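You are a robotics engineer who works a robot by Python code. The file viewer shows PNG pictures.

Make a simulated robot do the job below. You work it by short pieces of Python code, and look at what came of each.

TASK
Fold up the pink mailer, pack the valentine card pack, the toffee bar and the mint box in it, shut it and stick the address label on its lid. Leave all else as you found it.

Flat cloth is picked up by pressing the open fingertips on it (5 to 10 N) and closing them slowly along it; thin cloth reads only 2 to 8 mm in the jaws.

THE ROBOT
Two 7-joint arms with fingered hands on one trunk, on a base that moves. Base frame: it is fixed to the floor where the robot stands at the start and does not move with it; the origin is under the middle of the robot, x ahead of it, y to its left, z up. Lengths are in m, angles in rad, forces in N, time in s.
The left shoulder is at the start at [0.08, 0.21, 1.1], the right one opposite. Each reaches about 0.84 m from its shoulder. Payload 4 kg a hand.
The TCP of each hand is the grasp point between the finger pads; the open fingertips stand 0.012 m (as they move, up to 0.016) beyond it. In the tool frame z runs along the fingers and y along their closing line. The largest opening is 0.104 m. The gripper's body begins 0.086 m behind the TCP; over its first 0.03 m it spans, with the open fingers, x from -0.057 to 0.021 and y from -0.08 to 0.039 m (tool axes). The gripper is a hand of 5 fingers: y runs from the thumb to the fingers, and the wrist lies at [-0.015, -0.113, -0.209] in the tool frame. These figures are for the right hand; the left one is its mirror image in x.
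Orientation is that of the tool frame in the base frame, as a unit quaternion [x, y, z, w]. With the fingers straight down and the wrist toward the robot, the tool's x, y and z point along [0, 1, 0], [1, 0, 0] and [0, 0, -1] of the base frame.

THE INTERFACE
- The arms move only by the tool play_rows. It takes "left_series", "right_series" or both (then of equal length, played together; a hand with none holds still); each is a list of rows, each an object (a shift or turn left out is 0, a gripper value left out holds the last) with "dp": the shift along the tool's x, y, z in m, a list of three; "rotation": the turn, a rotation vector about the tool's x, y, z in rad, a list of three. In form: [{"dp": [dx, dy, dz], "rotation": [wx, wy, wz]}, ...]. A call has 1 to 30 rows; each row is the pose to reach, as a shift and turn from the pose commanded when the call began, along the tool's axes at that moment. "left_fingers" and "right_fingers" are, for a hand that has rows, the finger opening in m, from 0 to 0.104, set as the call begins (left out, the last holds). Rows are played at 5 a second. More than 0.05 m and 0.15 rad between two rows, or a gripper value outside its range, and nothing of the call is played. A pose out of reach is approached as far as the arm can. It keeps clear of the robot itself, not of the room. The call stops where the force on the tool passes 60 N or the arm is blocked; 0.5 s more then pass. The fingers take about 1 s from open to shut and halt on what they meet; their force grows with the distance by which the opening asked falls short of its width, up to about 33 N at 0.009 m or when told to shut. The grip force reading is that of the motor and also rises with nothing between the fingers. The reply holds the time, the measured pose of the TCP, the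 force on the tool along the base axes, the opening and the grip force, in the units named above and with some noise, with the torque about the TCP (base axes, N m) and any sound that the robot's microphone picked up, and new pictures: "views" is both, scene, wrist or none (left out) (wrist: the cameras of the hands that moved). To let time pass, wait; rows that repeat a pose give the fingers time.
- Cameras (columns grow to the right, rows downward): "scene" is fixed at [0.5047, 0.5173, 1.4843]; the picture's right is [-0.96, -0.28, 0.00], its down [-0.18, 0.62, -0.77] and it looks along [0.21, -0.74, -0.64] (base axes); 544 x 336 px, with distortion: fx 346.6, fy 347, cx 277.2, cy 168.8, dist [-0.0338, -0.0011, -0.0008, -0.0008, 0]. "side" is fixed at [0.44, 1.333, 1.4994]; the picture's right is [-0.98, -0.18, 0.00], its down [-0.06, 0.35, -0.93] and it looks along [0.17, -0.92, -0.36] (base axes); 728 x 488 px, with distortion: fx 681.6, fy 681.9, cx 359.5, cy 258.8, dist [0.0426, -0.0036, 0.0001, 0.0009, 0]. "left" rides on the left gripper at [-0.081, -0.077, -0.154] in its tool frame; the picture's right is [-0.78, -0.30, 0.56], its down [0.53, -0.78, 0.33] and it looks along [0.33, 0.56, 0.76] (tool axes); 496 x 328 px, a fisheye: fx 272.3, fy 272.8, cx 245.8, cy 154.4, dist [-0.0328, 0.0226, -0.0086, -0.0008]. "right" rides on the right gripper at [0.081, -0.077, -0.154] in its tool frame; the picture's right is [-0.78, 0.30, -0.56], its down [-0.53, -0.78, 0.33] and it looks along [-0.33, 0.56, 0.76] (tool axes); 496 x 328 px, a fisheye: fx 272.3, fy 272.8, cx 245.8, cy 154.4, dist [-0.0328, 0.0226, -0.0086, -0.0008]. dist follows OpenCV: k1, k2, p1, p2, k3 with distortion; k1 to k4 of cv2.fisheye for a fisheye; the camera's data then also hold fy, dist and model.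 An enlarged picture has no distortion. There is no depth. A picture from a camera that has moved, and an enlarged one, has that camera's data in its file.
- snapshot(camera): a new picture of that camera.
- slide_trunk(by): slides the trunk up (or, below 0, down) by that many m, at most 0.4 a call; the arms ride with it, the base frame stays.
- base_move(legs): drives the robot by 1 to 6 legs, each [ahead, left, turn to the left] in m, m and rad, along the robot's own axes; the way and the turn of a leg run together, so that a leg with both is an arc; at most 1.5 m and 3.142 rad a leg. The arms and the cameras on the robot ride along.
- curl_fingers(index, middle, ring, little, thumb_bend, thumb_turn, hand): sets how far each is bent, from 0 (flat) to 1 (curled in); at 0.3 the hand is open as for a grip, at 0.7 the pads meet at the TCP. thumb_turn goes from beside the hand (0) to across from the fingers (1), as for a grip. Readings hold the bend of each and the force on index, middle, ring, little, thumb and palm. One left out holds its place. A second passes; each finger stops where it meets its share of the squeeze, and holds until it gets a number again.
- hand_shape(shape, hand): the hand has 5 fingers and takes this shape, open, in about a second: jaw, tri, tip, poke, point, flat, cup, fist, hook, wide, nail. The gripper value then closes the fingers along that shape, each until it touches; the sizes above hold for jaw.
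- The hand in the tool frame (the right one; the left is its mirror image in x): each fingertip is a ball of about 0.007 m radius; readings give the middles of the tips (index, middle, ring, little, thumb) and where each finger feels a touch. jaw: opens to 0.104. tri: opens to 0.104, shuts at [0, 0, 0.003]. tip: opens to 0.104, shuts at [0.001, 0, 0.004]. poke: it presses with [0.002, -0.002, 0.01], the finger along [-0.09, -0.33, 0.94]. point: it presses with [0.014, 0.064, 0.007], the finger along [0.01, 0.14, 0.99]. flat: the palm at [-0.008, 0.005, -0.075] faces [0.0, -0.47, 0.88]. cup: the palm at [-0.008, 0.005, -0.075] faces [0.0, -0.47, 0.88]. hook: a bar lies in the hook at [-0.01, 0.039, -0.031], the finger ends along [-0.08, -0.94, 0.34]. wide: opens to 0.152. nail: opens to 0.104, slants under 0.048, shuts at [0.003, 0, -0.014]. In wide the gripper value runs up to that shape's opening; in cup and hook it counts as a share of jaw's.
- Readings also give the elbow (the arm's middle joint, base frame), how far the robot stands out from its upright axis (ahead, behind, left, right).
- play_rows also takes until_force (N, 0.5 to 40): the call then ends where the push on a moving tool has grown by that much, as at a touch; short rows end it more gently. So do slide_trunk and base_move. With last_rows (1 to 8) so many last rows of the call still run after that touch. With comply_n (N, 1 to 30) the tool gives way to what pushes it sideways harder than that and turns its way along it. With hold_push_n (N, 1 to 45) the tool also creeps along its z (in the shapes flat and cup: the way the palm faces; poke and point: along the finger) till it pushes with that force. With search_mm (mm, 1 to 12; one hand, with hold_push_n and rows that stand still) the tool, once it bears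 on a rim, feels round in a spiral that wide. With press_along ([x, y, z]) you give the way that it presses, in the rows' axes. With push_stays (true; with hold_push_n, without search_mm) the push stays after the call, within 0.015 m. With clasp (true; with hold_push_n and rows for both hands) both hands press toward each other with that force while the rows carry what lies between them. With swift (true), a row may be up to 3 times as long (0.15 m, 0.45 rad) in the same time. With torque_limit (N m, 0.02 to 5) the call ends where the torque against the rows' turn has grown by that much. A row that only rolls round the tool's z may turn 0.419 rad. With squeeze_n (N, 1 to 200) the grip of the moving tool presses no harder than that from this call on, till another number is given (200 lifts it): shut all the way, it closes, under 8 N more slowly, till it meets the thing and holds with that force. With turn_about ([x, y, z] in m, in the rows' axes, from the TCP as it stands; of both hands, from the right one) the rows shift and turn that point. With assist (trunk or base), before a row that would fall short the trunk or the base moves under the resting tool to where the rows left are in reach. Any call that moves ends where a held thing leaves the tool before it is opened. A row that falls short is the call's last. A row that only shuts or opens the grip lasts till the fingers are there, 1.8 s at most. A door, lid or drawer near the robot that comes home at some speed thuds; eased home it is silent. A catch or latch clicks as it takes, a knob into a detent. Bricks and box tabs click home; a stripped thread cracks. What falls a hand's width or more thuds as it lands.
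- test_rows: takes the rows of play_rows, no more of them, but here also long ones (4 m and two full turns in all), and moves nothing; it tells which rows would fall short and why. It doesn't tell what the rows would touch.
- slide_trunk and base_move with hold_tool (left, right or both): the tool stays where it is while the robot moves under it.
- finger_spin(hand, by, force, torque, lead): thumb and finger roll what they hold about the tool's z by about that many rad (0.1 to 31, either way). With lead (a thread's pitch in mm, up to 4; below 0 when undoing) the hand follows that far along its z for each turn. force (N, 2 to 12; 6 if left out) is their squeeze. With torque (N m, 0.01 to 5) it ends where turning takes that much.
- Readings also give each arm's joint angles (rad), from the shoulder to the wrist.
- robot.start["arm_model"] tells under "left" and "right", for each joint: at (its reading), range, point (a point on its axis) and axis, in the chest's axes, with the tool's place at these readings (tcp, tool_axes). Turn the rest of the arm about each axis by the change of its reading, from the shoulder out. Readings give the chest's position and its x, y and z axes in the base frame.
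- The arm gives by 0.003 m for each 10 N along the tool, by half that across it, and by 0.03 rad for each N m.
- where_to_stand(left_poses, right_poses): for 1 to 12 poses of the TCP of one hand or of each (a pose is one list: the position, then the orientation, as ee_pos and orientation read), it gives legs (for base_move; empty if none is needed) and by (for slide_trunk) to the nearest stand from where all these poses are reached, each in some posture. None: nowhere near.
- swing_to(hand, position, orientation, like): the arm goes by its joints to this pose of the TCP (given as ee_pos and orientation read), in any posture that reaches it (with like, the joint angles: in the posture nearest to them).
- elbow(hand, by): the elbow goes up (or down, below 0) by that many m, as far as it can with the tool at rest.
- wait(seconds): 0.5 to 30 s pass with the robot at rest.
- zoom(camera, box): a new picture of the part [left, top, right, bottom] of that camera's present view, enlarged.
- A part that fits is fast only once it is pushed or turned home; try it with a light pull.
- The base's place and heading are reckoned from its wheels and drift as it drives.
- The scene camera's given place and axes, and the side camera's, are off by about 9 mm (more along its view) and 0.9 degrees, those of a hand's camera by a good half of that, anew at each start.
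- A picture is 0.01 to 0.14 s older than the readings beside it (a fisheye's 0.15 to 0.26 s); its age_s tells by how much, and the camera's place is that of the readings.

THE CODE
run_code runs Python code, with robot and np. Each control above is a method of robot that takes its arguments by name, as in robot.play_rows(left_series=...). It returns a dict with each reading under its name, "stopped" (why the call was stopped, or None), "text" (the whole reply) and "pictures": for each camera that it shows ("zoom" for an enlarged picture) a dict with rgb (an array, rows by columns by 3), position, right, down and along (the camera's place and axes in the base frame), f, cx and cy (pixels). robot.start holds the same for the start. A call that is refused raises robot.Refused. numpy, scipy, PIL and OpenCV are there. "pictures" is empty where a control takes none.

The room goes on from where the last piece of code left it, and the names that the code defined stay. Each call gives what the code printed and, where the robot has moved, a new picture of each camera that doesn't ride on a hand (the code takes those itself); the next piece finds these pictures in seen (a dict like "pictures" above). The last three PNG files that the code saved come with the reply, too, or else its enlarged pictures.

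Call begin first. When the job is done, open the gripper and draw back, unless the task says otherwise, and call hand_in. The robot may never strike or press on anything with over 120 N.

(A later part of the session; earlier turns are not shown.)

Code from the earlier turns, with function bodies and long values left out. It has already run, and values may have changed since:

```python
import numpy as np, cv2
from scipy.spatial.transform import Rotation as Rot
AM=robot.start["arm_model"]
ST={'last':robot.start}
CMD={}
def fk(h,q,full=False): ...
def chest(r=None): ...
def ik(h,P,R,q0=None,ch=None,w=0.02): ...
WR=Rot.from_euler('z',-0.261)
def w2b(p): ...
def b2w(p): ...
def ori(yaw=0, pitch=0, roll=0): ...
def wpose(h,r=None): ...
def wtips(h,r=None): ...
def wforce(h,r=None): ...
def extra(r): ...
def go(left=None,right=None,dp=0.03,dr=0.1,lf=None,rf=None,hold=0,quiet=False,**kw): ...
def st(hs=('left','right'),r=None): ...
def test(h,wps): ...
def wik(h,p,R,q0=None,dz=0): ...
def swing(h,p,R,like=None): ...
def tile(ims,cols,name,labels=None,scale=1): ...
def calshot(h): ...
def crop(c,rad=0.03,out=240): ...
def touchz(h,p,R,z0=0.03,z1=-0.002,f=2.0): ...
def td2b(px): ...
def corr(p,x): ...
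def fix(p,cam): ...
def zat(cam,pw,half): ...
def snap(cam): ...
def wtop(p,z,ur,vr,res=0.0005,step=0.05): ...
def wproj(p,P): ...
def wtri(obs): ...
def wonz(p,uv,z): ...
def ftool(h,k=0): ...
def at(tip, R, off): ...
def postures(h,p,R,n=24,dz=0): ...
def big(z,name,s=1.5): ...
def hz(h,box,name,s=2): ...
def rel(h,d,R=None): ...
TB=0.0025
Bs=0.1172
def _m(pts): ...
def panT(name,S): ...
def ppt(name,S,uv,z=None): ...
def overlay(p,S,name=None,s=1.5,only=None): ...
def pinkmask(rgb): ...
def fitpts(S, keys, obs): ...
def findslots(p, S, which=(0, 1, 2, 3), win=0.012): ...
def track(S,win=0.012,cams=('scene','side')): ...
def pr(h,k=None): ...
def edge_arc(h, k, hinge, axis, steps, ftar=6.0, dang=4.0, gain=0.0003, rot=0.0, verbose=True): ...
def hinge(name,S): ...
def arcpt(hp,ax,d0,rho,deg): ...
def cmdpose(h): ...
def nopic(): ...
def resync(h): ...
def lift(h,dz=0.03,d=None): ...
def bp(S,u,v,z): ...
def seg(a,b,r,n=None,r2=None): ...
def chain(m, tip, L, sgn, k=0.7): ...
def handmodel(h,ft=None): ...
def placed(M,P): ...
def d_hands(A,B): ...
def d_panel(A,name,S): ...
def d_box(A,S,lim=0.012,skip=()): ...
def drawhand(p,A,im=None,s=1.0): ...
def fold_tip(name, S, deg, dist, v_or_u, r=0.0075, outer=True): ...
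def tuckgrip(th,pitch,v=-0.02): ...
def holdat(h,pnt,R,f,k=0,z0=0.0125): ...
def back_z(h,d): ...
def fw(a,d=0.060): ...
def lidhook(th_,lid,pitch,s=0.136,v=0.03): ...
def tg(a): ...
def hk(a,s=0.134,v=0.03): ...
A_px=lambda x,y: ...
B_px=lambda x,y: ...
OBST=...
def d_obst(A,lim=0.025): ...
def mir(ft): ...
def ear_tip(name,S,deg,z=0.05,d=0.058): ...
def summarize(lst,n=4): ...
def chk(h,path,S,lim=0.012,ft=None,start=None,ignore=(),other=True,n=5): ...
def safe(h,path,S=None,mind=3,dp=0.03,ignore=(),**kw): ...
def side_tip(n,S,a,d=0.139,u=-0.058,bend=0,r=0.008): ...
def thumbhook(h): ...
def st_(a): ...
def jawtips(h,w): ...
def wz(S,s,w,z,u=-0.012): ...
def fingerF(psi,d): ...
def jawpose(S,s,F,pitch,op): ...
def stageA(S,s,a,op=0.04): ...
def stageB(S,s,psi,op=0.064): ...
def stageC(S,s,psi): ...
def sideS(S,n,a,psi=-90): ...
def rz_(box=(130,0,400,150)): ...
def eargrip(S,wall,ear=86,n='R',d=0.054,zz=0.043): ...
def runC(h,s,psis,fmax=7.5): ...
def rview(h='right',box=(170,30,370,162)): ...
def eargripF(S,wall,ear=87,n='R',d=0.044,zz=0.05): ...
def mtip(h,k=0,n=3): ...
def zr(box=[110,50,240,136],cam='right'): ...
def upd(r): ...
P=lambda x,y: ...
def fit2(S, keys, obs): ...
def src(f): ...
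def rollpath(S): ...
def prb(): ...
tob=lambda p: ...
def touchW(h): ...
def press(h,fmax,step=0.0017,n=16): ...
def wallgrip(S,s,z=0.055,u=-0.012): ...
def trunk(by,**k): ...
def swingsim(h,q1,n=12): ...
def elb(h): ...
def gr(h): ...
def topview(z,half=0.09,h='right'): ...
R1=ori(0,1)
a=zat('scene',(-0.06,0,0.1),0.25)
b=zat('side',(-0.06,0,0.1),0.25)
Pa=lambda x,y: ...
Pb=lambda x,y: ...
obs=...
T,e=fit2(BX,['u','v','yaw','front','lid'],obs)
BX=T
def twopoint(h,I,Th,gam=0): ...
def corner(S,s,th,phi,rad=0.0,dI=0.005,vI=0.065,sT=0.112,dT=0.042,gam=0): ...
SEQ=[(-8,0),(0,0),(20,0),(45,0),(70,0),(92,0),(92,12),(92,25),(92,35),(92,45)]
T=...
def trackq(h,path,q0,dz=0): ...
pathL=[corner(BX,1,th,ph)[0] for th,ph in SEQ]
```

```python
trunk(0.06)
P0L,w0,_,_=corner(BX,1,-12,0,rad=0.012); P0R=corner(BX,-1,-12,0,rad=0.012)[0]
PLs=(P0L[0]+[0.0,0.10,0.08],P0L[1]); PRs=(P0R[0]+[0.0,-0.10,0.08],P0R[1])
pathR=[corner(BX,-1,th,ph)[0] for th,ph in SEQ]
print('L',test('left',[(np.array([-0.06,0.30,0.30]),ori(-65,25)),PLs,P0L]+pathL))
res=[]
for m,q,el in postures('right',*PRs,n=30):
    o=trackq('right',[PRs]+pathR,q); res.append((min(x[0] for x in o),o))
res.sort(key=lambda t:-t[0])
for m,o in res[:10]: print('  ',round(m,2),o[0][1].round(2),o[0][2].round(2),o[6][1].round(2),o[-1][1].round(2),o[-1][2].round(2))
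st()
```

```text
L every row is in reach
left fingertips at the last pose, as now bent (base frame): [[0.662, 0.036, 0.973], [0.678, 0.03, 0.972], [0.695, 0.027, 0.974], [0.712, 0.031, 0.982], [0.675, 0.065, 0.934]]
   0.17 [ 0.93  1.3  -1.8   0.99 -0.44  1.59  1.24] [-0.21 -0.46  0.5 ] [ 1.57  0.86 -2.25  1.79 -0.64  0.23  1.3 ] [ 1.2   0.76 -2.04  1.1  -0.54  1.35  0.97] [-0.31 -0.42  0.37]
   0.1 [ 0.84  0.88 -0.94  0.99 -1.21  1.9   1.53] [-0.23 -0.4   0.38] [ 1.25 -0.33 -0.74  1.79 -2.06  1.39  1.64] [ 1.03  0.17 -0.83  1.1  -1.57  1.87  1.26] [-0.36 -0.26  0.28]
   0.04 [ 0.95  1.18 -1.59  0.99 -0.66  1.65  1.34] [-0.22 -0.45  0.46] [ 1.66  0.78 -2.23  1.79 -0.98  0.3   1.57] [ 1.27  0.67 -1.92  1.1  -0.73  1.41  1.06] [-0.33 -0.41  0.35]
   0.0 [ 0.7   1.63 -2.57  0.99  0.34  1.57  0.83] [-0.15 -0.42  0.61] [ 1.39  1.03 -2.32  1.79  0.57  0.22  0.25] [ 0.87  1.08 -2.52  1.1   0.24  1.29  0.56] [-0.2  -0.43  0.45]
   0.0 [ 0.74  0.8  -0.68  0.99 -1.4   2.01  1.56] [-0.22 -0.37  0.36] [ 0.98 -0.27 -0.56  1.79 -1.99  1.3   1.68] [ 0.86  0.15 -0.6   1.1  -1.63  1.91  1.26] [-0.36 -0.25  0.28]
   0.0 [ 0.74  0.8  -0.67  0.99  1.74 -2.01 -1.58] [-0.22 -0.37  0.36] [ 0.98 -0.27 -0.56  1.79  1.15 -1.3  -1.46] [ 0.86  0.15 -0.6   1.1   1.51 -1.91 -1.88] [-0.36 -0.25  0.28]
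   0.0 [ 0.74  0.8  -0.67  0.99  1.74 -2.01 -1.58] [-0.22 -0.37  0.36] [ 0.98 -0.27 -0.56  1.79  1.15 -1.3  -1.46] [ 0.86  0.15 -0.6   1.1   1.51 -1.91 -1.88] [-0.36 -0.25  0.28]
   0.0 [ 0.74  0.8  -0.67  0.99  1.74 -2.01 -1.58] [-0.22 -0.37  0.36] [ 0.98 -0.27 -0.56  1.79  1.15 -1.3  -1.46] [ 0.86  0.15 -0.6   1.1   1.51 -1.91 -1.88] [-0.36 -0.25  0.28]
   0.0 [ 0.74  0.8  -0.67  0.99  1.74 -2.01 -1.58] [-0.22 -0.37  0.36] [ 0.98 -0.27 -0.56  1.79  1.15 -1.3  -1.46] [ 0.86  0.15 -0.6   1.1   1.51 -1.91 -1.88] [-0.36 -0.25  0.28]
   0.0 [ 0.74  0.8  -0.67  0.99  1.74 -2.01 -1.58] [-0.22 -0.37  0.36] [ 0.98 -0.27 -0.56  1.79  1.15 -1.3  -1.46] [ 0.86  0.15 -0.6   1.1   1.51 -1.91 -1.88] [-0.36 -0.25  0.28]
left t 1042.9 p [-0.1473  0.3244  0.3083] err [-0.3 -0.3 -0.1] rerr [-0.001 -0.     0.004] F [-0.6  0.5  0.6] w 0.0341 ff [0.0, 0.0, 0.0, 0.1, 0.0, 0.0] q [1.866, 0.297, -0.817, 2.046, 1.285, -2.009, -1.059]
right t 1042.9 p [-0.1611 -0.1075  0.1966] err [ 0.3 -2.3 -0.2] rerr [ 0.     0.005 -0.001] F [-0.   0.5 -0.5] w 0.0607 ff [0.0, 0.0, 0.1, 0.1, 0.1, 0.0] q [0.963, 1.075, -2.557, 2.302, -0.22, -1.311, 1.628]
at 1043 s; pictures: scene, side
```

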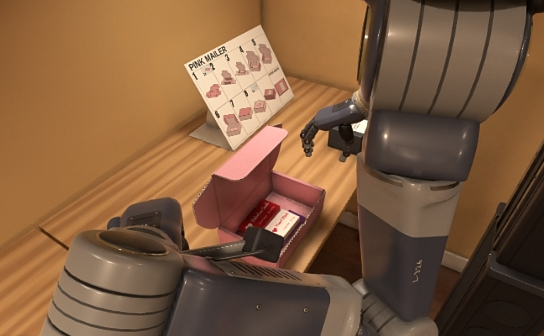

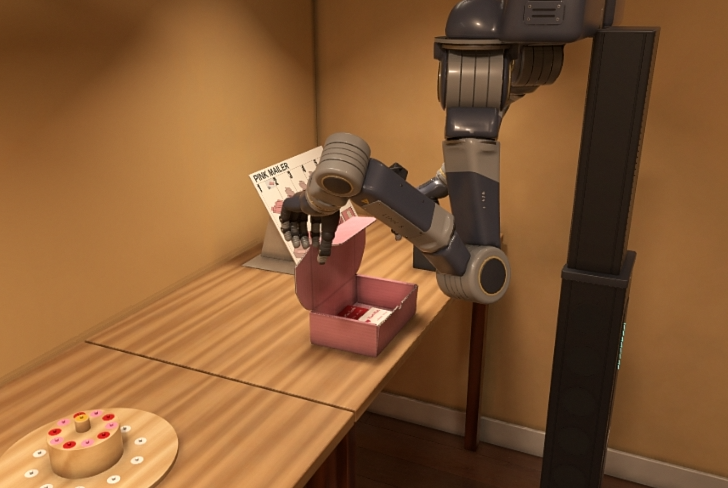

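```python
pl=[(np.array([-0.06,0.30,0.30]),ori(-65,25)),PLs]
print(chk('left',pl,BX,lim=0.03)); go(left=pl,lf=w0); st('left'); print(elb('left'))
for mid in ([(np.array([-0.13,-0.25,0.25]),ori(20,10)),(np.array([-0.06,-0.30,0.30]),ori(65,25))],[(np.array([-0.13,-0.33,0.22]),ori(0,0)),(np.array([-0.03,-0.33,0.30]),ori(50,20))]):
    print(test('right',mid+[PRs,P0R]+pathR)[:300])
```

```text
[]
left t 1045.8 p [0.0015 0.2029 0.2981] err [0.8 0.5 0.6] rerr [-0.005  0.002  0.001] F [-0.9 -0.4  0.5] w 0.0844 ff [0.0, 0.0, 0.0, 0.0, 0.0, 0.1] q [0.894, 0.869, -0.951, 1.016, 1.934, -1.904, -1.602]
[-0.238  0.383  0.379]
right hand would fall short: row 1, 2 (row 1: joint 3 at its end (1 is at the shoulder); short by 0.155 m and 0.105 rad; another posture of the arm reaches the last pose; with assist the robot looks for a place from which the rows are in reach)
right fingertips at the last pose, as now bent (base fr
right hand would fall short: row 1, 2 (row 1: joint 3 at its end (1 is at the shoulder); short by 0.225 m and 0.297 rad; another posture of the arm reaches the last pose; with assist the robot looks for a place from which the rows are in reach)
right fingertips at the last pose, as now bent (base fr
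at 1046 s; pictures: scene, side
```

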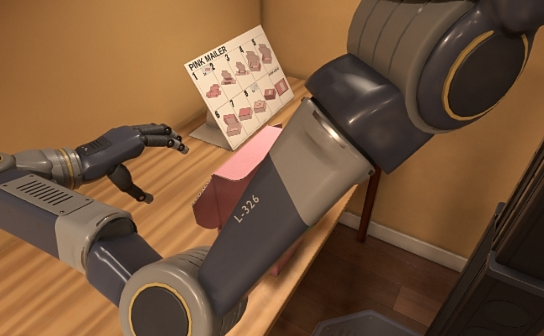

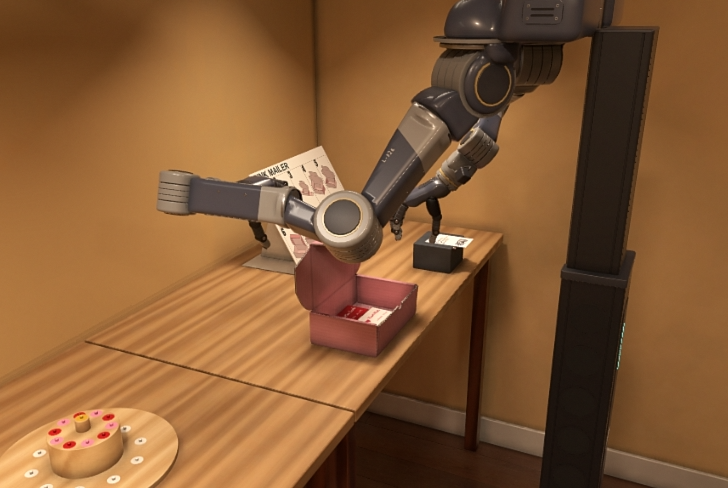

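```python
r=upd(robot.elbow(hand='right',by=-0.12)); print(extra(r)); resync('right'); st('right'); print(elb('right'))
mid=[(np.array([-0.13,-0.25,0.25]),ori(20,10)),(np.array([-0.06,-0.30,0.30]),ori(65,25))]
print(test('right',mid+[PRs,P0R]+pathR)[:300])
```

```text
** keys: {'right hand out of reach, approached as far as the arm can': 'row 1'}
['right hand out of reach, approached as far as the arm can: row 1']
right t 1046.5 p [-0.163  -0.1052  0.1967] err [-1.5 -0.  -0.1] rerr [ 0.     0.005 -0.001] F [-0.3  0.3  1. ] w 0.0607 ff [0.0, 0.0, 0.1, 0.0, 0.1, 0.1] q [0.991, 1.052, -2.562, 2.3, -0.23, -1.307, 1.597]
[-0.232 -0.452  0.441]
right hand would fall short: row 1, 2 (row 1: joint 3 at its end (1 is at the shoulder); short by 0.155 m and 0.105 rad; another posture of the arm reaches the last pose; with assist the robot looks for a place from which the rows are in reach)
right fingertips at the last pose, as now bent (base fr
at 1046 s; pictures: scene, side
```

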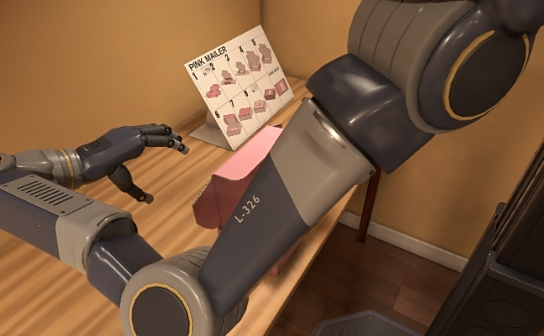

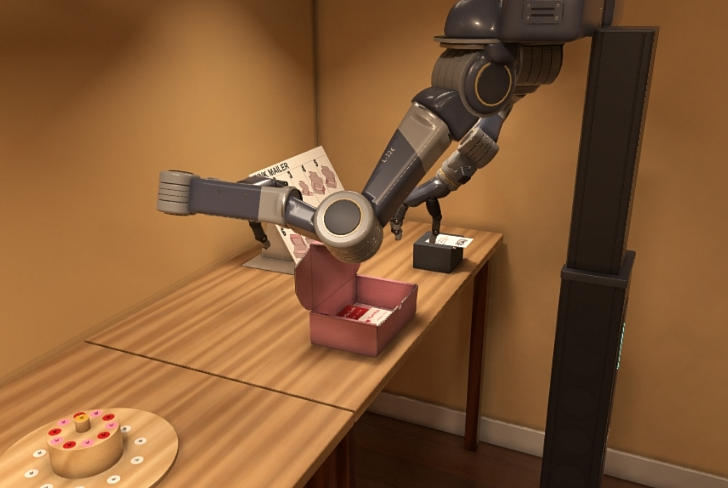

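```python
for k in ('toffee','mint'): OBST.pop(k,None)
def swingclear(h,q1,n=16,q0=None):
    q0=np.array(ST['last'][h+'_joint angles'] if q0 is None else q0); c,Rc=chest(); M=handmodel(h); best=(999,); ps=[]
    o='left' if h=='right' else 'right'; AO=placed(handmodel(o),CMD[o])
    for t in np.linspace(0,1,n):
        q=q0+(np.array(q1)-q0)*t; p,R,pts=fk(h,q,True); Pw_=(b2w(c+Rc@p),WR.inv()*Rot.from_matrix(Rc@R)); A=placed(M,Pw_); ps.append(Pw_[0])
        for x in d_box(A,BX,0.2)+d_obst(A,0.2)+[(d_hands(A,AO)[0],'hand','other')]:
            if t>0 and x[0]<best[0]: best=(x[0],x[1],x[2],round(t,2))
    ps=np.array(ps); return best,ps.min(0).round(2),ps.max(0).round(2)
for Pt in [(np.array([-0.10,-0.33,0.32]),ori(65,25)),(np.array([-0.16,-0.28,0.30]),ori(50,20)),(np.array([-0.20,-0.25,0.28]),ori(30,10))]:
    for seed in ([0.9,0.5,-0.8,1.5,1.6,-1.6,-1.5],[0.9,0.5,-0.8,1.5,-1.5,1.6,1.6],[1.3,0.9,-1.8,1.8,-0.6,0.8,1.4],[1.3,0.9,-1.8,1.8,1.2,-0.8,-0.4]):
        q1,e1,e2=wik('right',*Pt,seed); print(Pt[0],q1.round(2),round(e1,4),swingclear('right',q1))
```

```text
[-0.1  -0.33  0.32] [ 1.49  0.49 -0.69  1.67  1.57 -2.01 -1.25] 0.0 ((10, 'index', 'tuck', np.float64(0.13)), array([-0.16, -0.33,  0.19]), array([-0.09, -0.1 ,  0.32]))
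[-0.1  -0.33  0.32] [ 1.49  0.49 -0.69  1.67 -1.57  2.01  1.9 ] 0.0 ((-5, 'ring', 'tuck', np.float64(0.07)), array([-0.16, -0.33,  0.2 ]), array([0.02, 0.02, 0.47]))
[-0.1  -0.33  0.32] [ 1.83  1.39 -1.84  1.67 -0.65  1.17  1.5 ] 0.0 ((-8, 'index', 'tuck', np.float64(0.13)), array([-0.16, -0.33,  0.2 ]), array([-0.01, -0.09,  0.32]))
[-0.1  -0.33  0.32] [ 1.85  0.88 -1.38  1.67  1.96 -1.57 -1.33] 0.0 ((34, 'middle', 'tuck', np.float64(0.07)), array([-0.16, -0.33,  0.16]), array([-0.1 , -0.1 ,  0.32]))
[-0.16 -0.28  0.3 ] [-0.66 -0.47  1.51  2.1   1.53 -1.73 -1.14] 0.0001 ((5, 'ring', 'tuck', np.float64(0.07)), array([-0.16, -0.28,  0.2 ]), array([-0.08,  0.04,  0.38]))
[-0.16 -0.28  0.3 ] [-0.66 -0.47  1.51  2.11 -1.61  1.73  2.  ] 0.0001 ((42, 'ring', 'tuck', np.float64(0.07)), array([-0.16, -0.28,  0.2 ]), array([-0.03,  0.11,  0.71]))
[-0.16 -0.28  0.3 ] [ 1.87  1.84 -2.37  2.1   0.02  0.57  0.93] 0.0001 ((16, 'middle', 'tuck', np.float64(0.2)), array([-0.16, -0.28,  0.2 ]), array([-0.12, -0.1 ,  0.3 ]))
[-0.16 -0.28  0.3 ] [ 1.87  1.77 -2.26  2.09  2.86 -0.56 -1.89] 0.0086 ((61, 'ring', 'tuck', np.float64(0.07)), array([-0.3 , -0.28,  0.16]), array([-0.15, -0.1 ,  0.3 ]))
[-0.2  -0.25  0.28] [ 1.2  -0.37  0.01  2.43  0.93 -2.01 -1.29] 0.0 ((6, 'middle', 'tuck', np.float64(0.13)), array([-0.2 , -0.25,  0.2 ]), array([-0.06, -0.08,  0.33]))
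[-0.2  -0.25  0.28] [ 1.2  -0.37  0.01  2.43 -2.21  2.01  1.85] 0.0 ((30, 'ring', 'tuck', np.float64(0.07)), array([-0.2 , -0.25,  0.2 ]), array([-0.03,  0.05,  0.66]))
[-0.2  -0.25  0.28] [ 1.87  1.89 -2.57  2.43 -1.23 -0.14  2.26] 0.0044 ((10, 'index', 'tuck', np.float64(0.2)), array([-0.2 , -0.25,  0.2 ]), array([-0.09, -0.1 ,  0.29]))
[-0.2  -0.25  0.28] [ 1.87  1.88 -2.57  2.44 -1.14 -0.14  2.18] 0.0044 ((11, 'index', 'tuck', np.float64(0.2)), array([-0.2 , -0.25,  0.2 ]), array([-0.1 , -0.1 ,  0.29]))
at 1046 s; pictures: none, as the robot has not moved
```

```python
cands={'a':[(np.array([-0.13,-0.08,0.13]),ori(0,0)),(np.array([-0.11,-0.25,0.14]),ori(0,0)),(np.array([0.03,-0.36,0.17]),ori(0,0))],
'b':[(np.array([-0.15,-0.1,0.12]),ori(10,0)),(np.array([-0.11,-0.25,0.12]),ori(0,0)),(np.array([0.03,-0.36,0.15]),ori(0,0))],
'c':[(np.array([-0.14,-0.11,0.18]),ori(0,-10)),(np.array([-0.11,-0.25,0.16]),ori(-10,-10)),(np.array([0.03,-0.36,0.2]),ori(0,0))],
'd':[(np.array([-0.2,-0.1,0.12]),ori(20,5)),(np.array([-0.27,-0.15,0.08]),ori(20,5)),(np.array([-0.27,-0.3,0.08]),ori(30,5))]}
for k,v in cands.items():
    print(k,chk('right',v,BX,lim=0.025),test('right',v).split('\n')[0][:160]); 
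    print('   ',test('right',v+[(np.array([0.0,-0.32,0.30]),ori(65,25)),PRs,P0R]+pathR).split('\n')[0][:160])
```

```text
a [] every row is in reach
    every row is in reach
b [] right hand would fall short: row 2 (row 2: joint 3 at its end (1 is at the shoulder); short by 0.139 m and 0.14 rad; another posture of the arm reaches the last
    right hand would fall short: row 2 (row 2: joint 3 at its end (1 is at the shoulder); short by 0.139 m and 0.14 rad; another posture of the arm reaches the last
c [(15, 'index', 'tuck'), (20, 'middle', 'tuck'), (23, 'palm', 'tuck')] every row is in reach
    right hand would fall short: row 4 (row 4: the arm would meet the robot's body; short by 0.074 m and 0.785 rad; another posture of the arm reaches the last pose
d [] right hand would fall short: row 1, 2, 3 (row 1: joint 3 at its end (1 is at the shoulder); short by 0.086 m and 0.035 rad; another posture of the arm reaches t
    right hand would fall short: row 1, 2, 3, 4 (row 1: joint 3 at its end (1 is at the shoulder); short by 0.086 m and 0.035 rad; another posture of the arm reache
at 1046 s; pictures: scene, side
```

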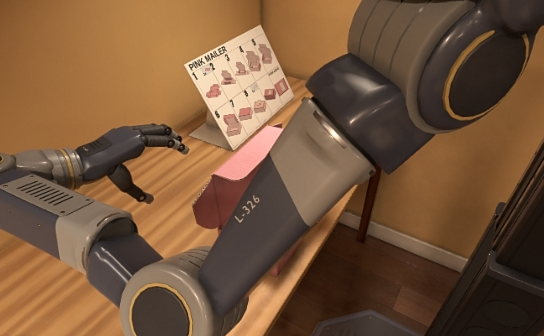

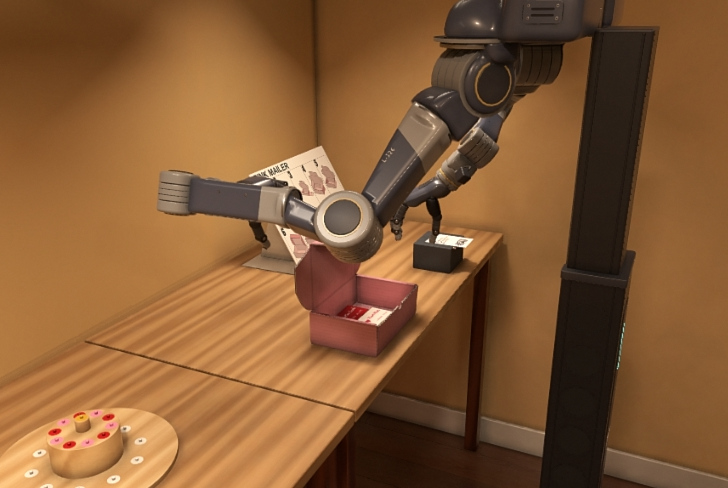

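```python
r=go(right=cands['a'],dp=0.02); st('right'); print(elb('right'))
if r['stopped'] is None and np.linalg.norm(wpose('right')[0]-cands['a'][-1][0])<0.01:
    Pm=(np.array([0.0,-0.36,0.31]),ori(50,22))
    print(test('right',[Pm])[:100]); go(right=Pm); st('right'); print(elb('right'))
    q1,e1,e2=wik('right',*Pm,[1.1,0.7,-0.8,1.5,1.6,-1.7,-1.3]); print(q1.round(2),e1,swingclear('right',q1))
    print(test('right',[PRs,P0R]+pathR).split('\n')[0])
```

```text
right t 1052.1 p [ 0.0286 -0.3596  0.169 ] err [-1.4  0.4 -1. ] rerr [-0.002  0.001  0.004] F [0.1 0.2 0. ] w 0.0607 ff [0.1, 0.0, 0.0, 0.0, 0.0, 0.0] q [1.124, 1.6, -2.402, 1.656, 0.422, -0.353, 1.511]
[-0.253 -0.496  0.602]
every row is in reach
right fingertips at the last pose, as now bent (base frame): [[0.696, -0.385, 
right t 1054.6 p [-0.0001 -0.36    0.3105] err [-0.1 -0.   0.5] rerr [ 0.003 -0.001  0.002] F [-0.2  0.  -0.4] w 0.0607 ff [0.0, 0.0, 0.0, 0.1, 0.1, 0.0] q [1.456, 1.752, -2.22, 1.532, 0.084, 0.784, 1.189]
[-0.352 -0.513  0.643]
[ 1.34  0.63 -0.72  1.52  1.45 -1.65 -1.14] 4.07978001853331e-06 ((194, 'index', 'dustR', np.float64(1.0)), array([-0.  , -0.47,  0.31]), array([ 0.18, -0.36,  0.4 ]))
every row is in reach
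at 1055 s; pictures: scene, side
```

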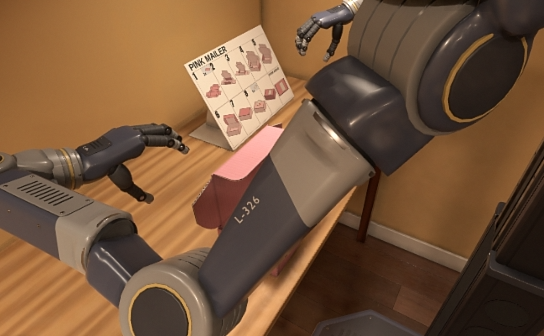

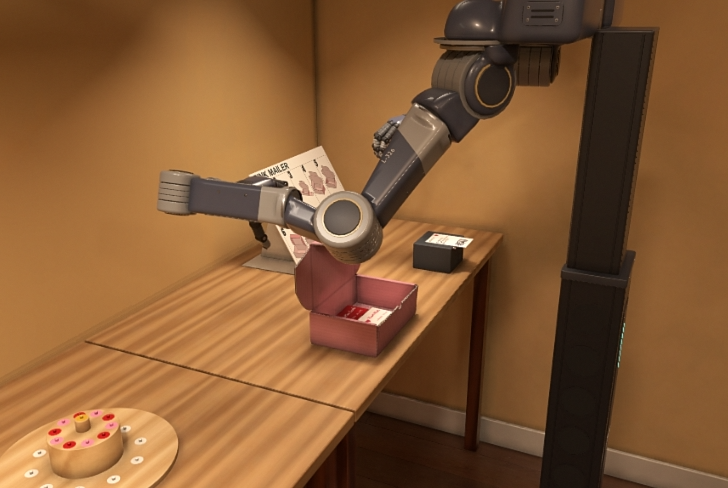

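```python
Pm2=(np.array([-0.03,-0.36,0.33]),ori(50,24))
q1,e1,e2=wik('right',*Pm2,[1.2,0.6,-0.65,1.5,1.45,-1.65,-1.14]); print(q1.round(2),e1,swingclear('right',q1))
swing('right',*Pm2,like=q1); st('right'); print(elb('right'))
print(test('right',[PRs,P0R]+pathR).split('\n')[0])
```

```text
[ 1.36  0.57 -0.6   1.61  1.46 -1.78 -1.11] 4.521848914985374e-06 ((467, 'hand', 'other', np.float64(0.07)), array([-0.03, -0.46,  0.31]), array([ 0.18, -0.35,  0.41]))
right t 1058.6 p [-0.0305 -0.3605  0.3304] err [-0.5 -0.5  0.4] rerr [-0.004 -0.002  0.003] F [ 0.1 -0.4 -0.6] w 0.0605 ff [0.1, 0.0, 0.0, 0.0, 0.0, 0.1] q [1.332, 0.55, -0.565, 1.623, 1.436, -1.791, -1.115]
[-0.346 -0.357  0.311]
every row is in reach
at 1059 s; pictures: scene, side
```

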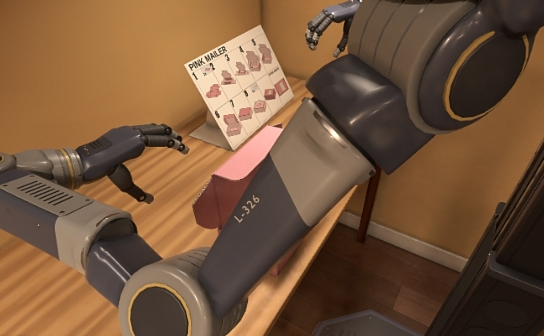

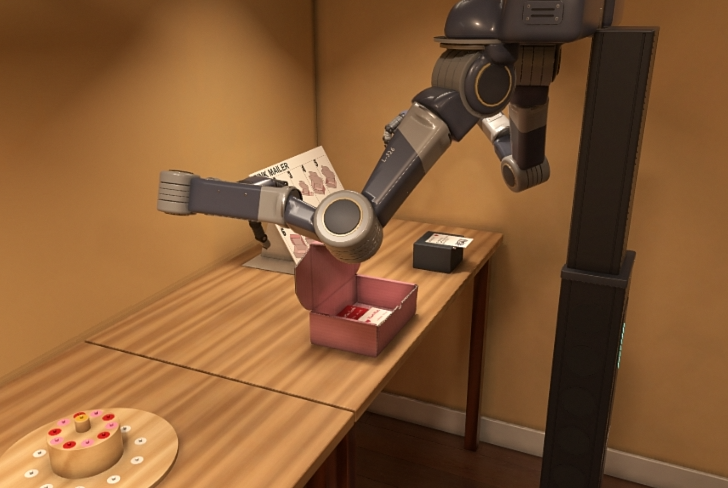

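```python
go(right=PRs,rf=w0); 
print(chk('left',[P0L],BX,lim=0.02),chk('right',[P0R],BX,lim=0.02))
go(left=P0L,right=P0R,dp=0.015,hold=2,squeeze_n=200); st()
print(tob(wtips('left')[0]).round(4),tob(wtips('left')[4]).round(4),tob(wtips('right')[0]).round(4),tob(wtips('right')[4]).round(4))
zl=zat('left',bp(BX,0.07,0.09,0.21),0.09); zr_=zat('right',bp(BX,0.07,-0.09,0.21),0.09)
tile([overlay(zl,BX,None,1.4,only=['lid','tuck','dustL']),overlay(zr_,BX,None,1.4,only=['lid','tuck','dustR'])],2,'a.png')
overlay(zat('side',bp(BX,0.05,0.05,0.18),0.15),BX,'b.png',1.5,only=['lid','tuck','dustL','dustR'])
```

```text
[(9, 'thumb', 'dustL'), (10, 'index', 'tuck'), (13, 'index', 'lid'), (15, 'middle', 'tuck'), (16, 'middle', 'lid')] [(9, 'thumb', 'dustR'), (11, 'index', 'tuck'), (13, 'middle', 'tuck'), (14, 'index', 'lid'), (14, 'middle', 'lid')]
left t 1064.2 p [0.0012 0.1032 0.2164] err [ 0.6  0.8 -1.1] rerr [ 0.003 -0.001  0.002] F [-0.2 -0.4  0.3] w 0.0844 ff [0.0, 0.1, 0.0, 0.0, 0.1, 0.0] q [0.745, 0.709, -1.026, 1.002, 1.84, -1.669, -1.702]
right t 1064.2 p [ 0.0023 -0.1092  0.2181] err [-0.7  0.3  0.6] rerr [-0.001 -0.002 -0.003] F [ 1.2  1.2 -0.6] w 0.0864 ff [0.0, 0.0, 0.0, 0.0, 0.1, 0.0] q [0.668, 0.698, -0.948, 0.979, 1.796, -1.688, -1.698]
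[0.0734 0.0661 0.242 ] [0.0963 0.1459 0.1852] [ 0.0724 -0.0644  0.2445] [ 0.0957 -0.1431  0.1874]
at 1064 s; pictures: scene, side, a.png, b.png
```

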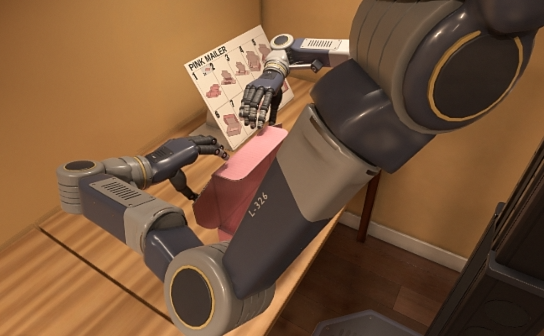

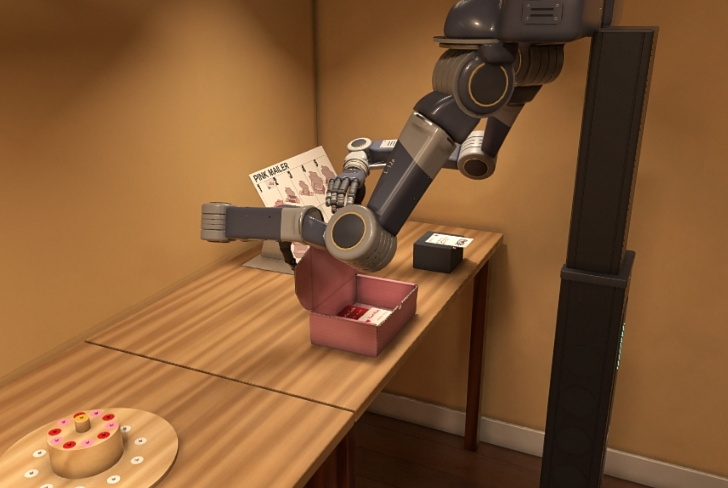

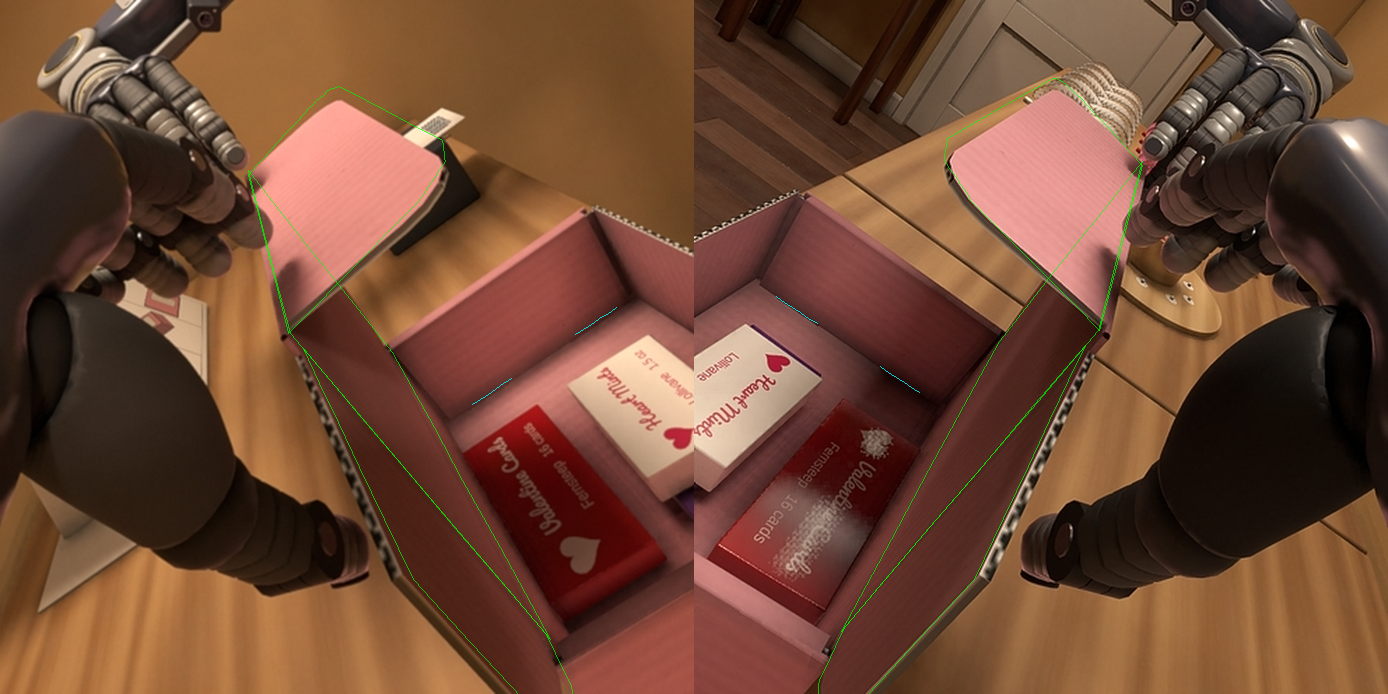

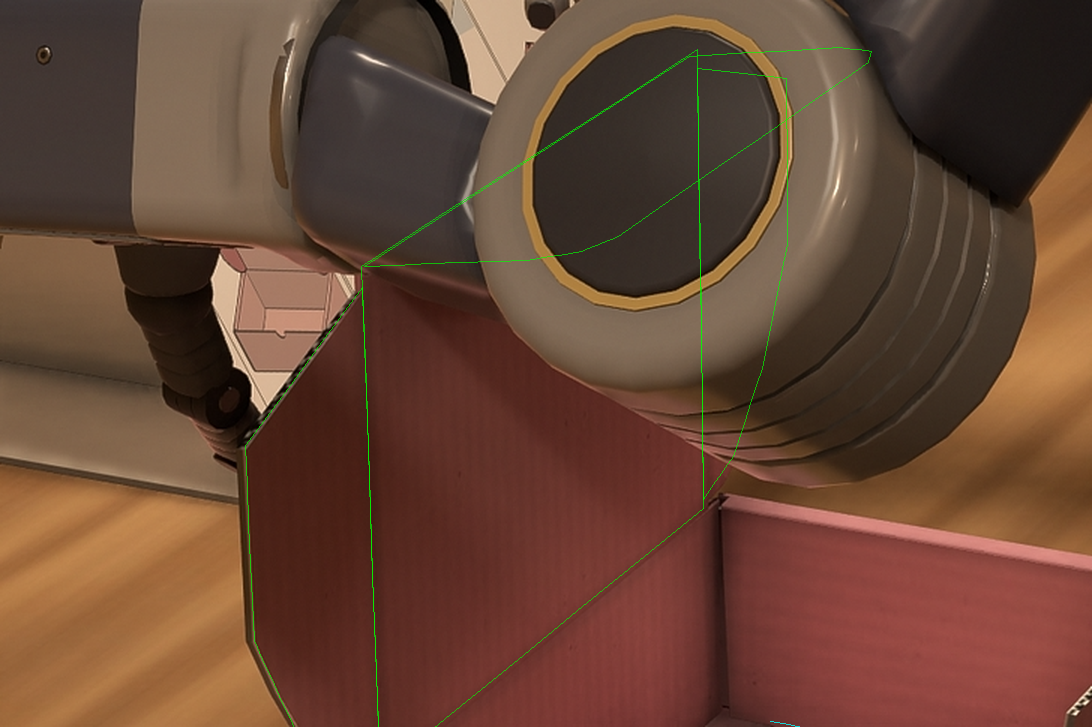

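```python
from scipy.optimize import brentq
WC=0.072; DI=0.0065
def corner2(S,s,th,phi,rad=0.0,dI=None,w=WC,gam=0):
    dI=DI if dI is None else dI
    sT=np.interp(th,[20,92],[0.112,0.094])
    dT=brentq(lambda d:corner(S,s,th,phi,0,dI,0.065,sT,d)[1]-w,0.015,0.08)
    P_,w_,yp,T=corner(S,s,th,phi,0,dI,0.065,sT,dT,gam)
    er=panT('lid',T)[0].apply([1,0,0])
    return (P_[0]+er*rad,P_[1]),T,dT,yp,er
for th,ph in SEQ: x=corner2(BX,1,th,ph); print(th,ph,round(x[2],4),x[3],d_box(placed(handmodel('left',jawtips('left',WC)),x[0]),dict(x[1],dustL=max(0,th)),0.005))
print(test('left',[corner2(BX,1,*a)[0] for a in SEQ]).split('\n')[0],test('right',[corner2(BX,-1,*a)[0] for a in SEQ]).split('\n')[0])
RAD={'left':0.009,'right':0.009}; HS={'left':1,'right':-1}; CS={'th':-10,'phi':0}
def cgo(th,phi,hold=2,**k):
    tg={h:corner2(BX,HS[h],th,phi,RAD[h]) for h in HS}
    r=go(left=tg['left'][0],right=tg['right'][0],dp=0.003,dr=0.04,hold=hold,**k); CS.update(th=th,phi=phi); out={}
    s='th %.0f phi %.0f '%(th,phi)
    for h in HS:
        F=WR.inv().apply(np.array(r.get(h+'_mean force',r[h+'_wrist_force']),float)); out[h]=F@tg[h][4]
        s+='| %s rad %.1f F %s ff %s '%(h[0],RAD[h]*1000,np.round(F,1),r[h+'_finger forces'][:5])
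    print(s); return r,out
r,f=cgo(-10,0,hold=4,lf=WC,rf=WC)
for k in range(12):
    for h in HS:
        if f[h]<8: RAD[h]-=0.002 if f[h]<3 else 0.0012
    r,f=cgo(-10,0)
    if min(f.values())>=8 or r['stopped']: break
def hviews(name='a.png',T=None,half=0.11):
    T=T or corner2(BX,1,max(CS['th'],0),CS['phi'])[1]
    ims=[overlay(zat(h,ppt('lid',T,(0.149+0.1,HS[h]*0.09),z=0.02),half),T,None,1.4,only=['lid','tuck','dust'+'LR'[h=='right']]) for h in HS]; tile(ims,2,name)
hviews(); print(ST['last'].get('left_touch'),ST['last'].get('right_touch'))
```

```text
-8 0 0.0329 (-104, 31) [(0, 'index', 'tuck'), (2, 'index', 'lid'), (4, 'middle', 'lid'), (4, 'thumb', 'dustL'), (5, 'middle', 'tuck')]
0 0 0.0325 (-101, 31) [(-2, 'thumb', 'dustL'), (0, 'index', 'tuck'), (2, 'index', 'lid'), (5, 'middle', 'lid'), (5, 'middle', 'tuck')]
20 0 0.0331 (-92, 31) [(-1, 'thumb', 'dustL'), (0, 'index', 'tuck'), (2, 'index', 'lid'), (5, 'middle', 'lid'), (5, 'middle', 'tuck')]
45 0 0.0327 (-80, 36) [(-1, 'index', 'tuck'), (-1, 'thumb', 'dustL'), (2, 'index', 'lid'), (4, 'middle', 'lid'), (5, 'middle', 'tuck')]
70 0 0.0359 (-67, 42) [(-1, 'thumb', 'dustL'), (0, 'index', 'tuck'), (2, 'index', 'lid'), (4, 'middle', 'lid'), (4, 'middle', 'tuck')]
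92 0 0.0431 (-51, 47) [(-1, 'thumb', 'dustL'), (0, 'index', 'tuck'), (2, 'index', 'lid'), (2, 'middle', 'lid'), (2, 'middle', 'tuck')]
92 12 0.0431 (-63, 53) [(-1, 'thumb', 'dustL'), (0, 'index', 'tuck'), (1, 'middle', 'lid'), (1, 'middle', 'tuck'), (2, 'index', 'lid')]
92 25 0.0431 (-81, 57) [(-1, 'thumb', 'dustL'), (0, 'index', 'tuck'), (0, 'middle', 'lid'), (1, 'middle', 'tuck'), (2, 'index', 'lid')]
92 35 0.0431 (-96, 57) [(-2, 'middle', 'lid'), (-1, 'index', 'tuck'), (-1, 'thumb', 'dustL'), (0, 'middle', 'tuck'), (2, 'index', 'lid')]
92 45 0.0431 (-111, 55) [(-4, 'middle', 'lid'), (-3, 'middle', 'tuck'), (-1, 'thumb', 'dustL'), (0, 'index', 'tuck'), (2, 'index', 'lid')]
every row is in reach every row is in reach
th -10 phi 0 | l rad 9.0 F [-0.1 -0.1  0.3] ff [0.1, 0.0, 0.0, 0.0, 0.1] | r rad 9.0 F [ 0.1 -0.4  0.1] ff [0.0, 0.1, 0.0, 0.0, 0.0] 
th -10 phi 0 | l rad 7.0 F [-0.1 -0.3  0. ] ff [0.0, 0.0, 0.0, 0.1, 0.1] | r rad 7.0 F [-0.2  0.4  0.1] ff [0.0, 0.0, 0.0, 0.0, 0.0] 
th -10 phi 0 | l rad 5.0 F [ 0.2 -0.  -0.1] ff [0.1, 0.0, 0.0, 0.1, 0.1] | r rad 5.0 F [0.  0.2 0.1] ff [0.1, 0.0, 0.0, 0.0, 0.0] 
th -10 phi 0 | l rad 3.0 F [-0.2  0.2 -0.2] ff [0.0, 0.1, 0.1, 0.0, 0.1] | r rad 3.0 F [ 0.1 -0.2 -0.4] ff [0.0, 0.0, 0.0, 0.1, 0.0] 
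th -10 phi 0 | l rad 1.0 F [ 0.3  0.4 -0.1] ff [0.1, 0.0, 0.0, 0.1, 0.1] | r rad 1.0 F [-0.2 -0.   0.3] ff [0.0, 0.0, 0.0, 0.1, 0.0] 
th -10 phi 0 | l rad -1.0 F [-0.4  0.6  0.7] ff [1.0, 0.0, 0.0, 0.0, 0.0] | r rad -1.0 F [-0.3 -0.8  1.3] ff [1.6, 0.0, 0.0, 0.0, 0.1] 
th -10 phi 0 | l rad -3.0 F [-0.1  0.4  2.3] ff [2.7, 0.0, 0.0, 0.0, 0.1] | r rad -3.0 F [ 0.4 -0.   2.7] ff [2.7, 0.1, 0.0, 0.1, 0.0] 
th -10 phi 0 | l rad -5.0 F [ 0.  -0.5  4.3] ff [4.1, 0.1, 0.0, 0.1, 0.0] | r rad -5.0 F [-0.4  0.4  4. ] ff [4.4, 0.1, 0.0, 0.1, 0.0] 
th -10 phi 0 | l rad -6.2 F [-1.   0.3  5.9] ff [6.0, 0.1, 0.0, 0.1, 0.1] | r rad -6.2 F [0.1 0.9 4.8] ff [5.3, 0.1, 0.0, 0.0, 0.1] 
th -10 phi 0 | l rad -7.4 F [-0.2 -0.8  6.4] ff [6.4, 0.0, 0.1, 0.0, 0.1] | r rad -7.4 F [-0.2  0.8  6.1] ff [5.9, 0.0, 0.0, 0.0, 0.0] 
th -10 phi 0 | l rad -8.6 F [-0.4 -0.9  6.8] ff [6.8, 0.1, 0.1, 0.0, 0.0] | r rad -8.6 F [0.5 0.8 6.4] ff [6.4, 0.1, 0.1, 0.0, 0.1] 
th -10 phi 0 | l rad -9.8 F [-0.6 -0.7  7.6] ff [7.5, 0.0, 0.0, 0.0, 0.1] | r rad -9.8 F [-0.1  0.4  7.5] ff [6.9, 0.1, 0.1, 0.0, 0.1] 
th -10 phi 0 | l rad -11.0 F [-0.5 -0.7  8.1] ff [7.6, 0.0, 0.1, 0.0, 0.1] | r rad -11.0 F [0.2 0.5 8. ] ff [6.4, 1.1, 0.0, 0.0, 0.0] 
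[[-0.0032, 0.0433, 0.0082], None, None, None, None] [[0.0028, 0.0411, 0.0078], [-0.0062, 0.0437, 0.006], None, None, None]
at 1076 s; pictures: scene, side, a.png
```

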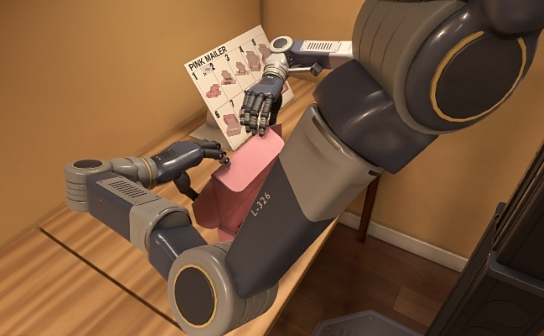

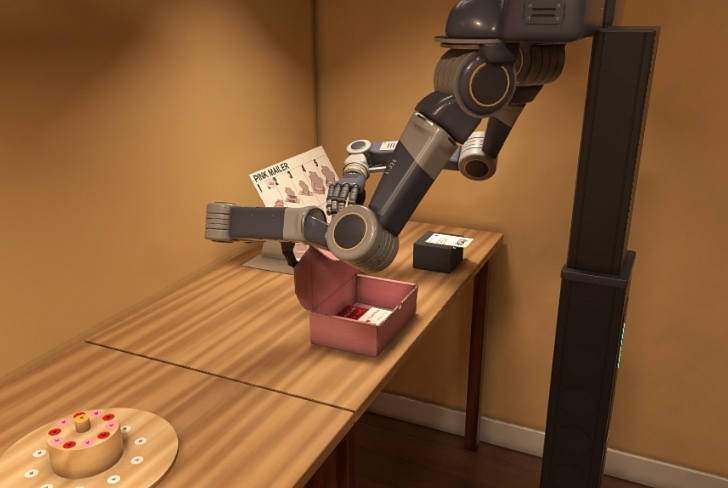

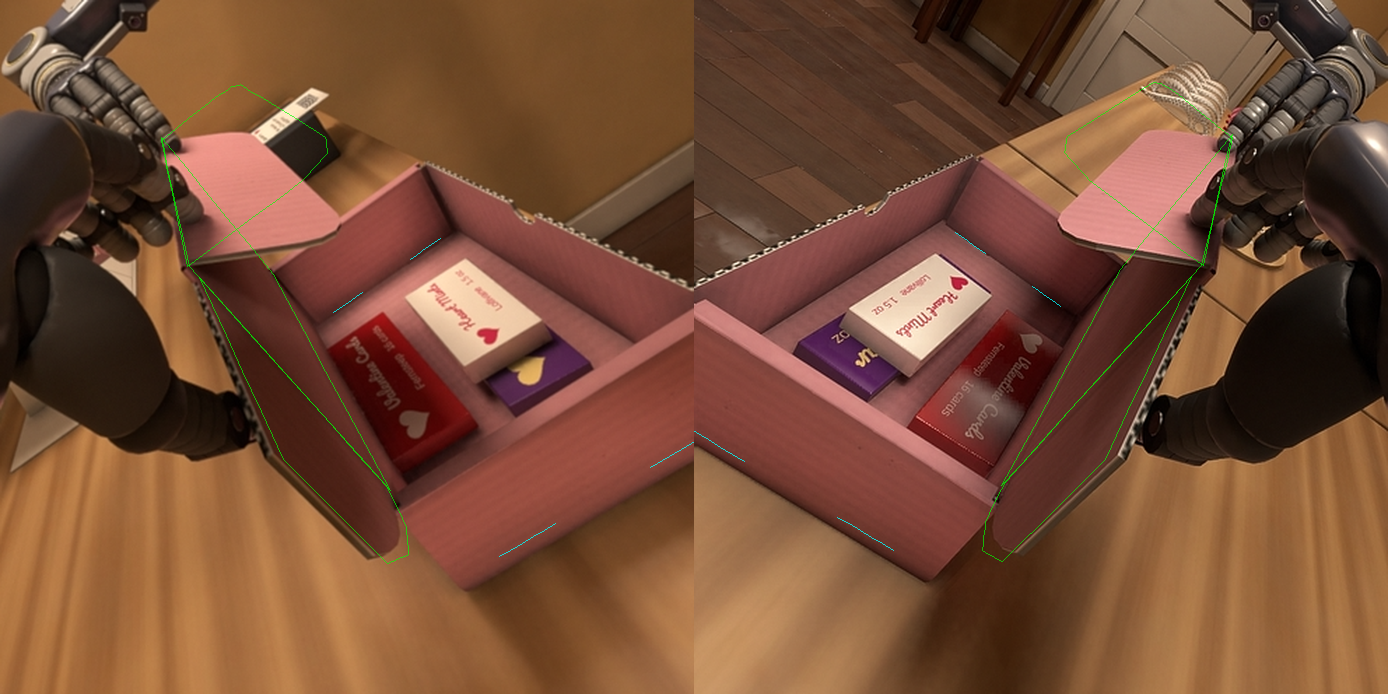

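```python
RAD['left']=RAD['right']=-0.010
for th in (0,10,20,30,42,54):
    r,f=cgo(th,0,hold=2)
    if r['stopped'] or min(f.values())<3 or max(abs(wforce(h)[0]) for h in HS)>6: print('guard'); break
hviews(); print(ST['last'].get('left_touch'),ST['last'].get('right_touch'))
```

```text
th 0 phi 0 | l rad -10.0 F [-0.1 -1.9  7.1] ff [6.7, 0.5, 0.0, 0.0, 1.1] | r rad -10.0 F [0.  1.2 5.5] ff [5.4, 0.8, 0.0, 0.0, 1.1] 
th 10 phi 0 | l rad -10.0 F [ 0.7 -2.2  7.3] ff [7.1, 0.3, 0.0, 0.0, 2.8] | r rad -10.0 F [0.7 0.8 6. ] ff [6.8, 0.8, 0.1, 0.0, 2.7] 
th 20 phi 0 | l rad -10.0 F [ 0.4 -1.7  7.2] ff [8.5, 0.7, 0.0, 0.0, 4.2] | r rad -10.0 F [1.8 1.4 5.6] ff [7.0, 1.5, 0.0, 0.1, 3.9] 
th 30 phi 0 | l rad -10.0 F [ 0.5 -1.5  7.5] ff [7.0, 1.1, 0.0, 0.1, 3.9] | r rad -10.0 F [1.4 1.4 6.3] ff [5.1, 1.0, 0.1, 0.1, 3.6] 
th 42 phi 0 | l rad -10.0 F [0.4 2.1 4.9] ff [4.7, 0.7, 0.1, 0.0, 3.0] | r rad -10.0 F [ 0.7 -0.4  7.3] ff [6.6, 1.5, 0.1, 0.0, 3.4] 
th 54 phi 0 | l rad -10.0 F [0.6 2.3 5.2] ff [5.2, 1.1, 0.1, 0.0, 2.9] | r rad -10.0 F [ 0.2 -2.8  5. ] ff [4.3, 1.7, 0.0, 0.0, 2.7] 
[[-0.0041, 0.0467, 0.0102], [0.0058, 0.0407, 0.0032], None, None, [-0.0006, -0.0396, 0.0051]] [[0.0031, 0.0468, 0.0097], [-0.0064, 0.041, 0.0029], None, None, [0.0034, -0.0382, 0.0048]]
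at 1085 s; pictures: scene, side, a.png
```

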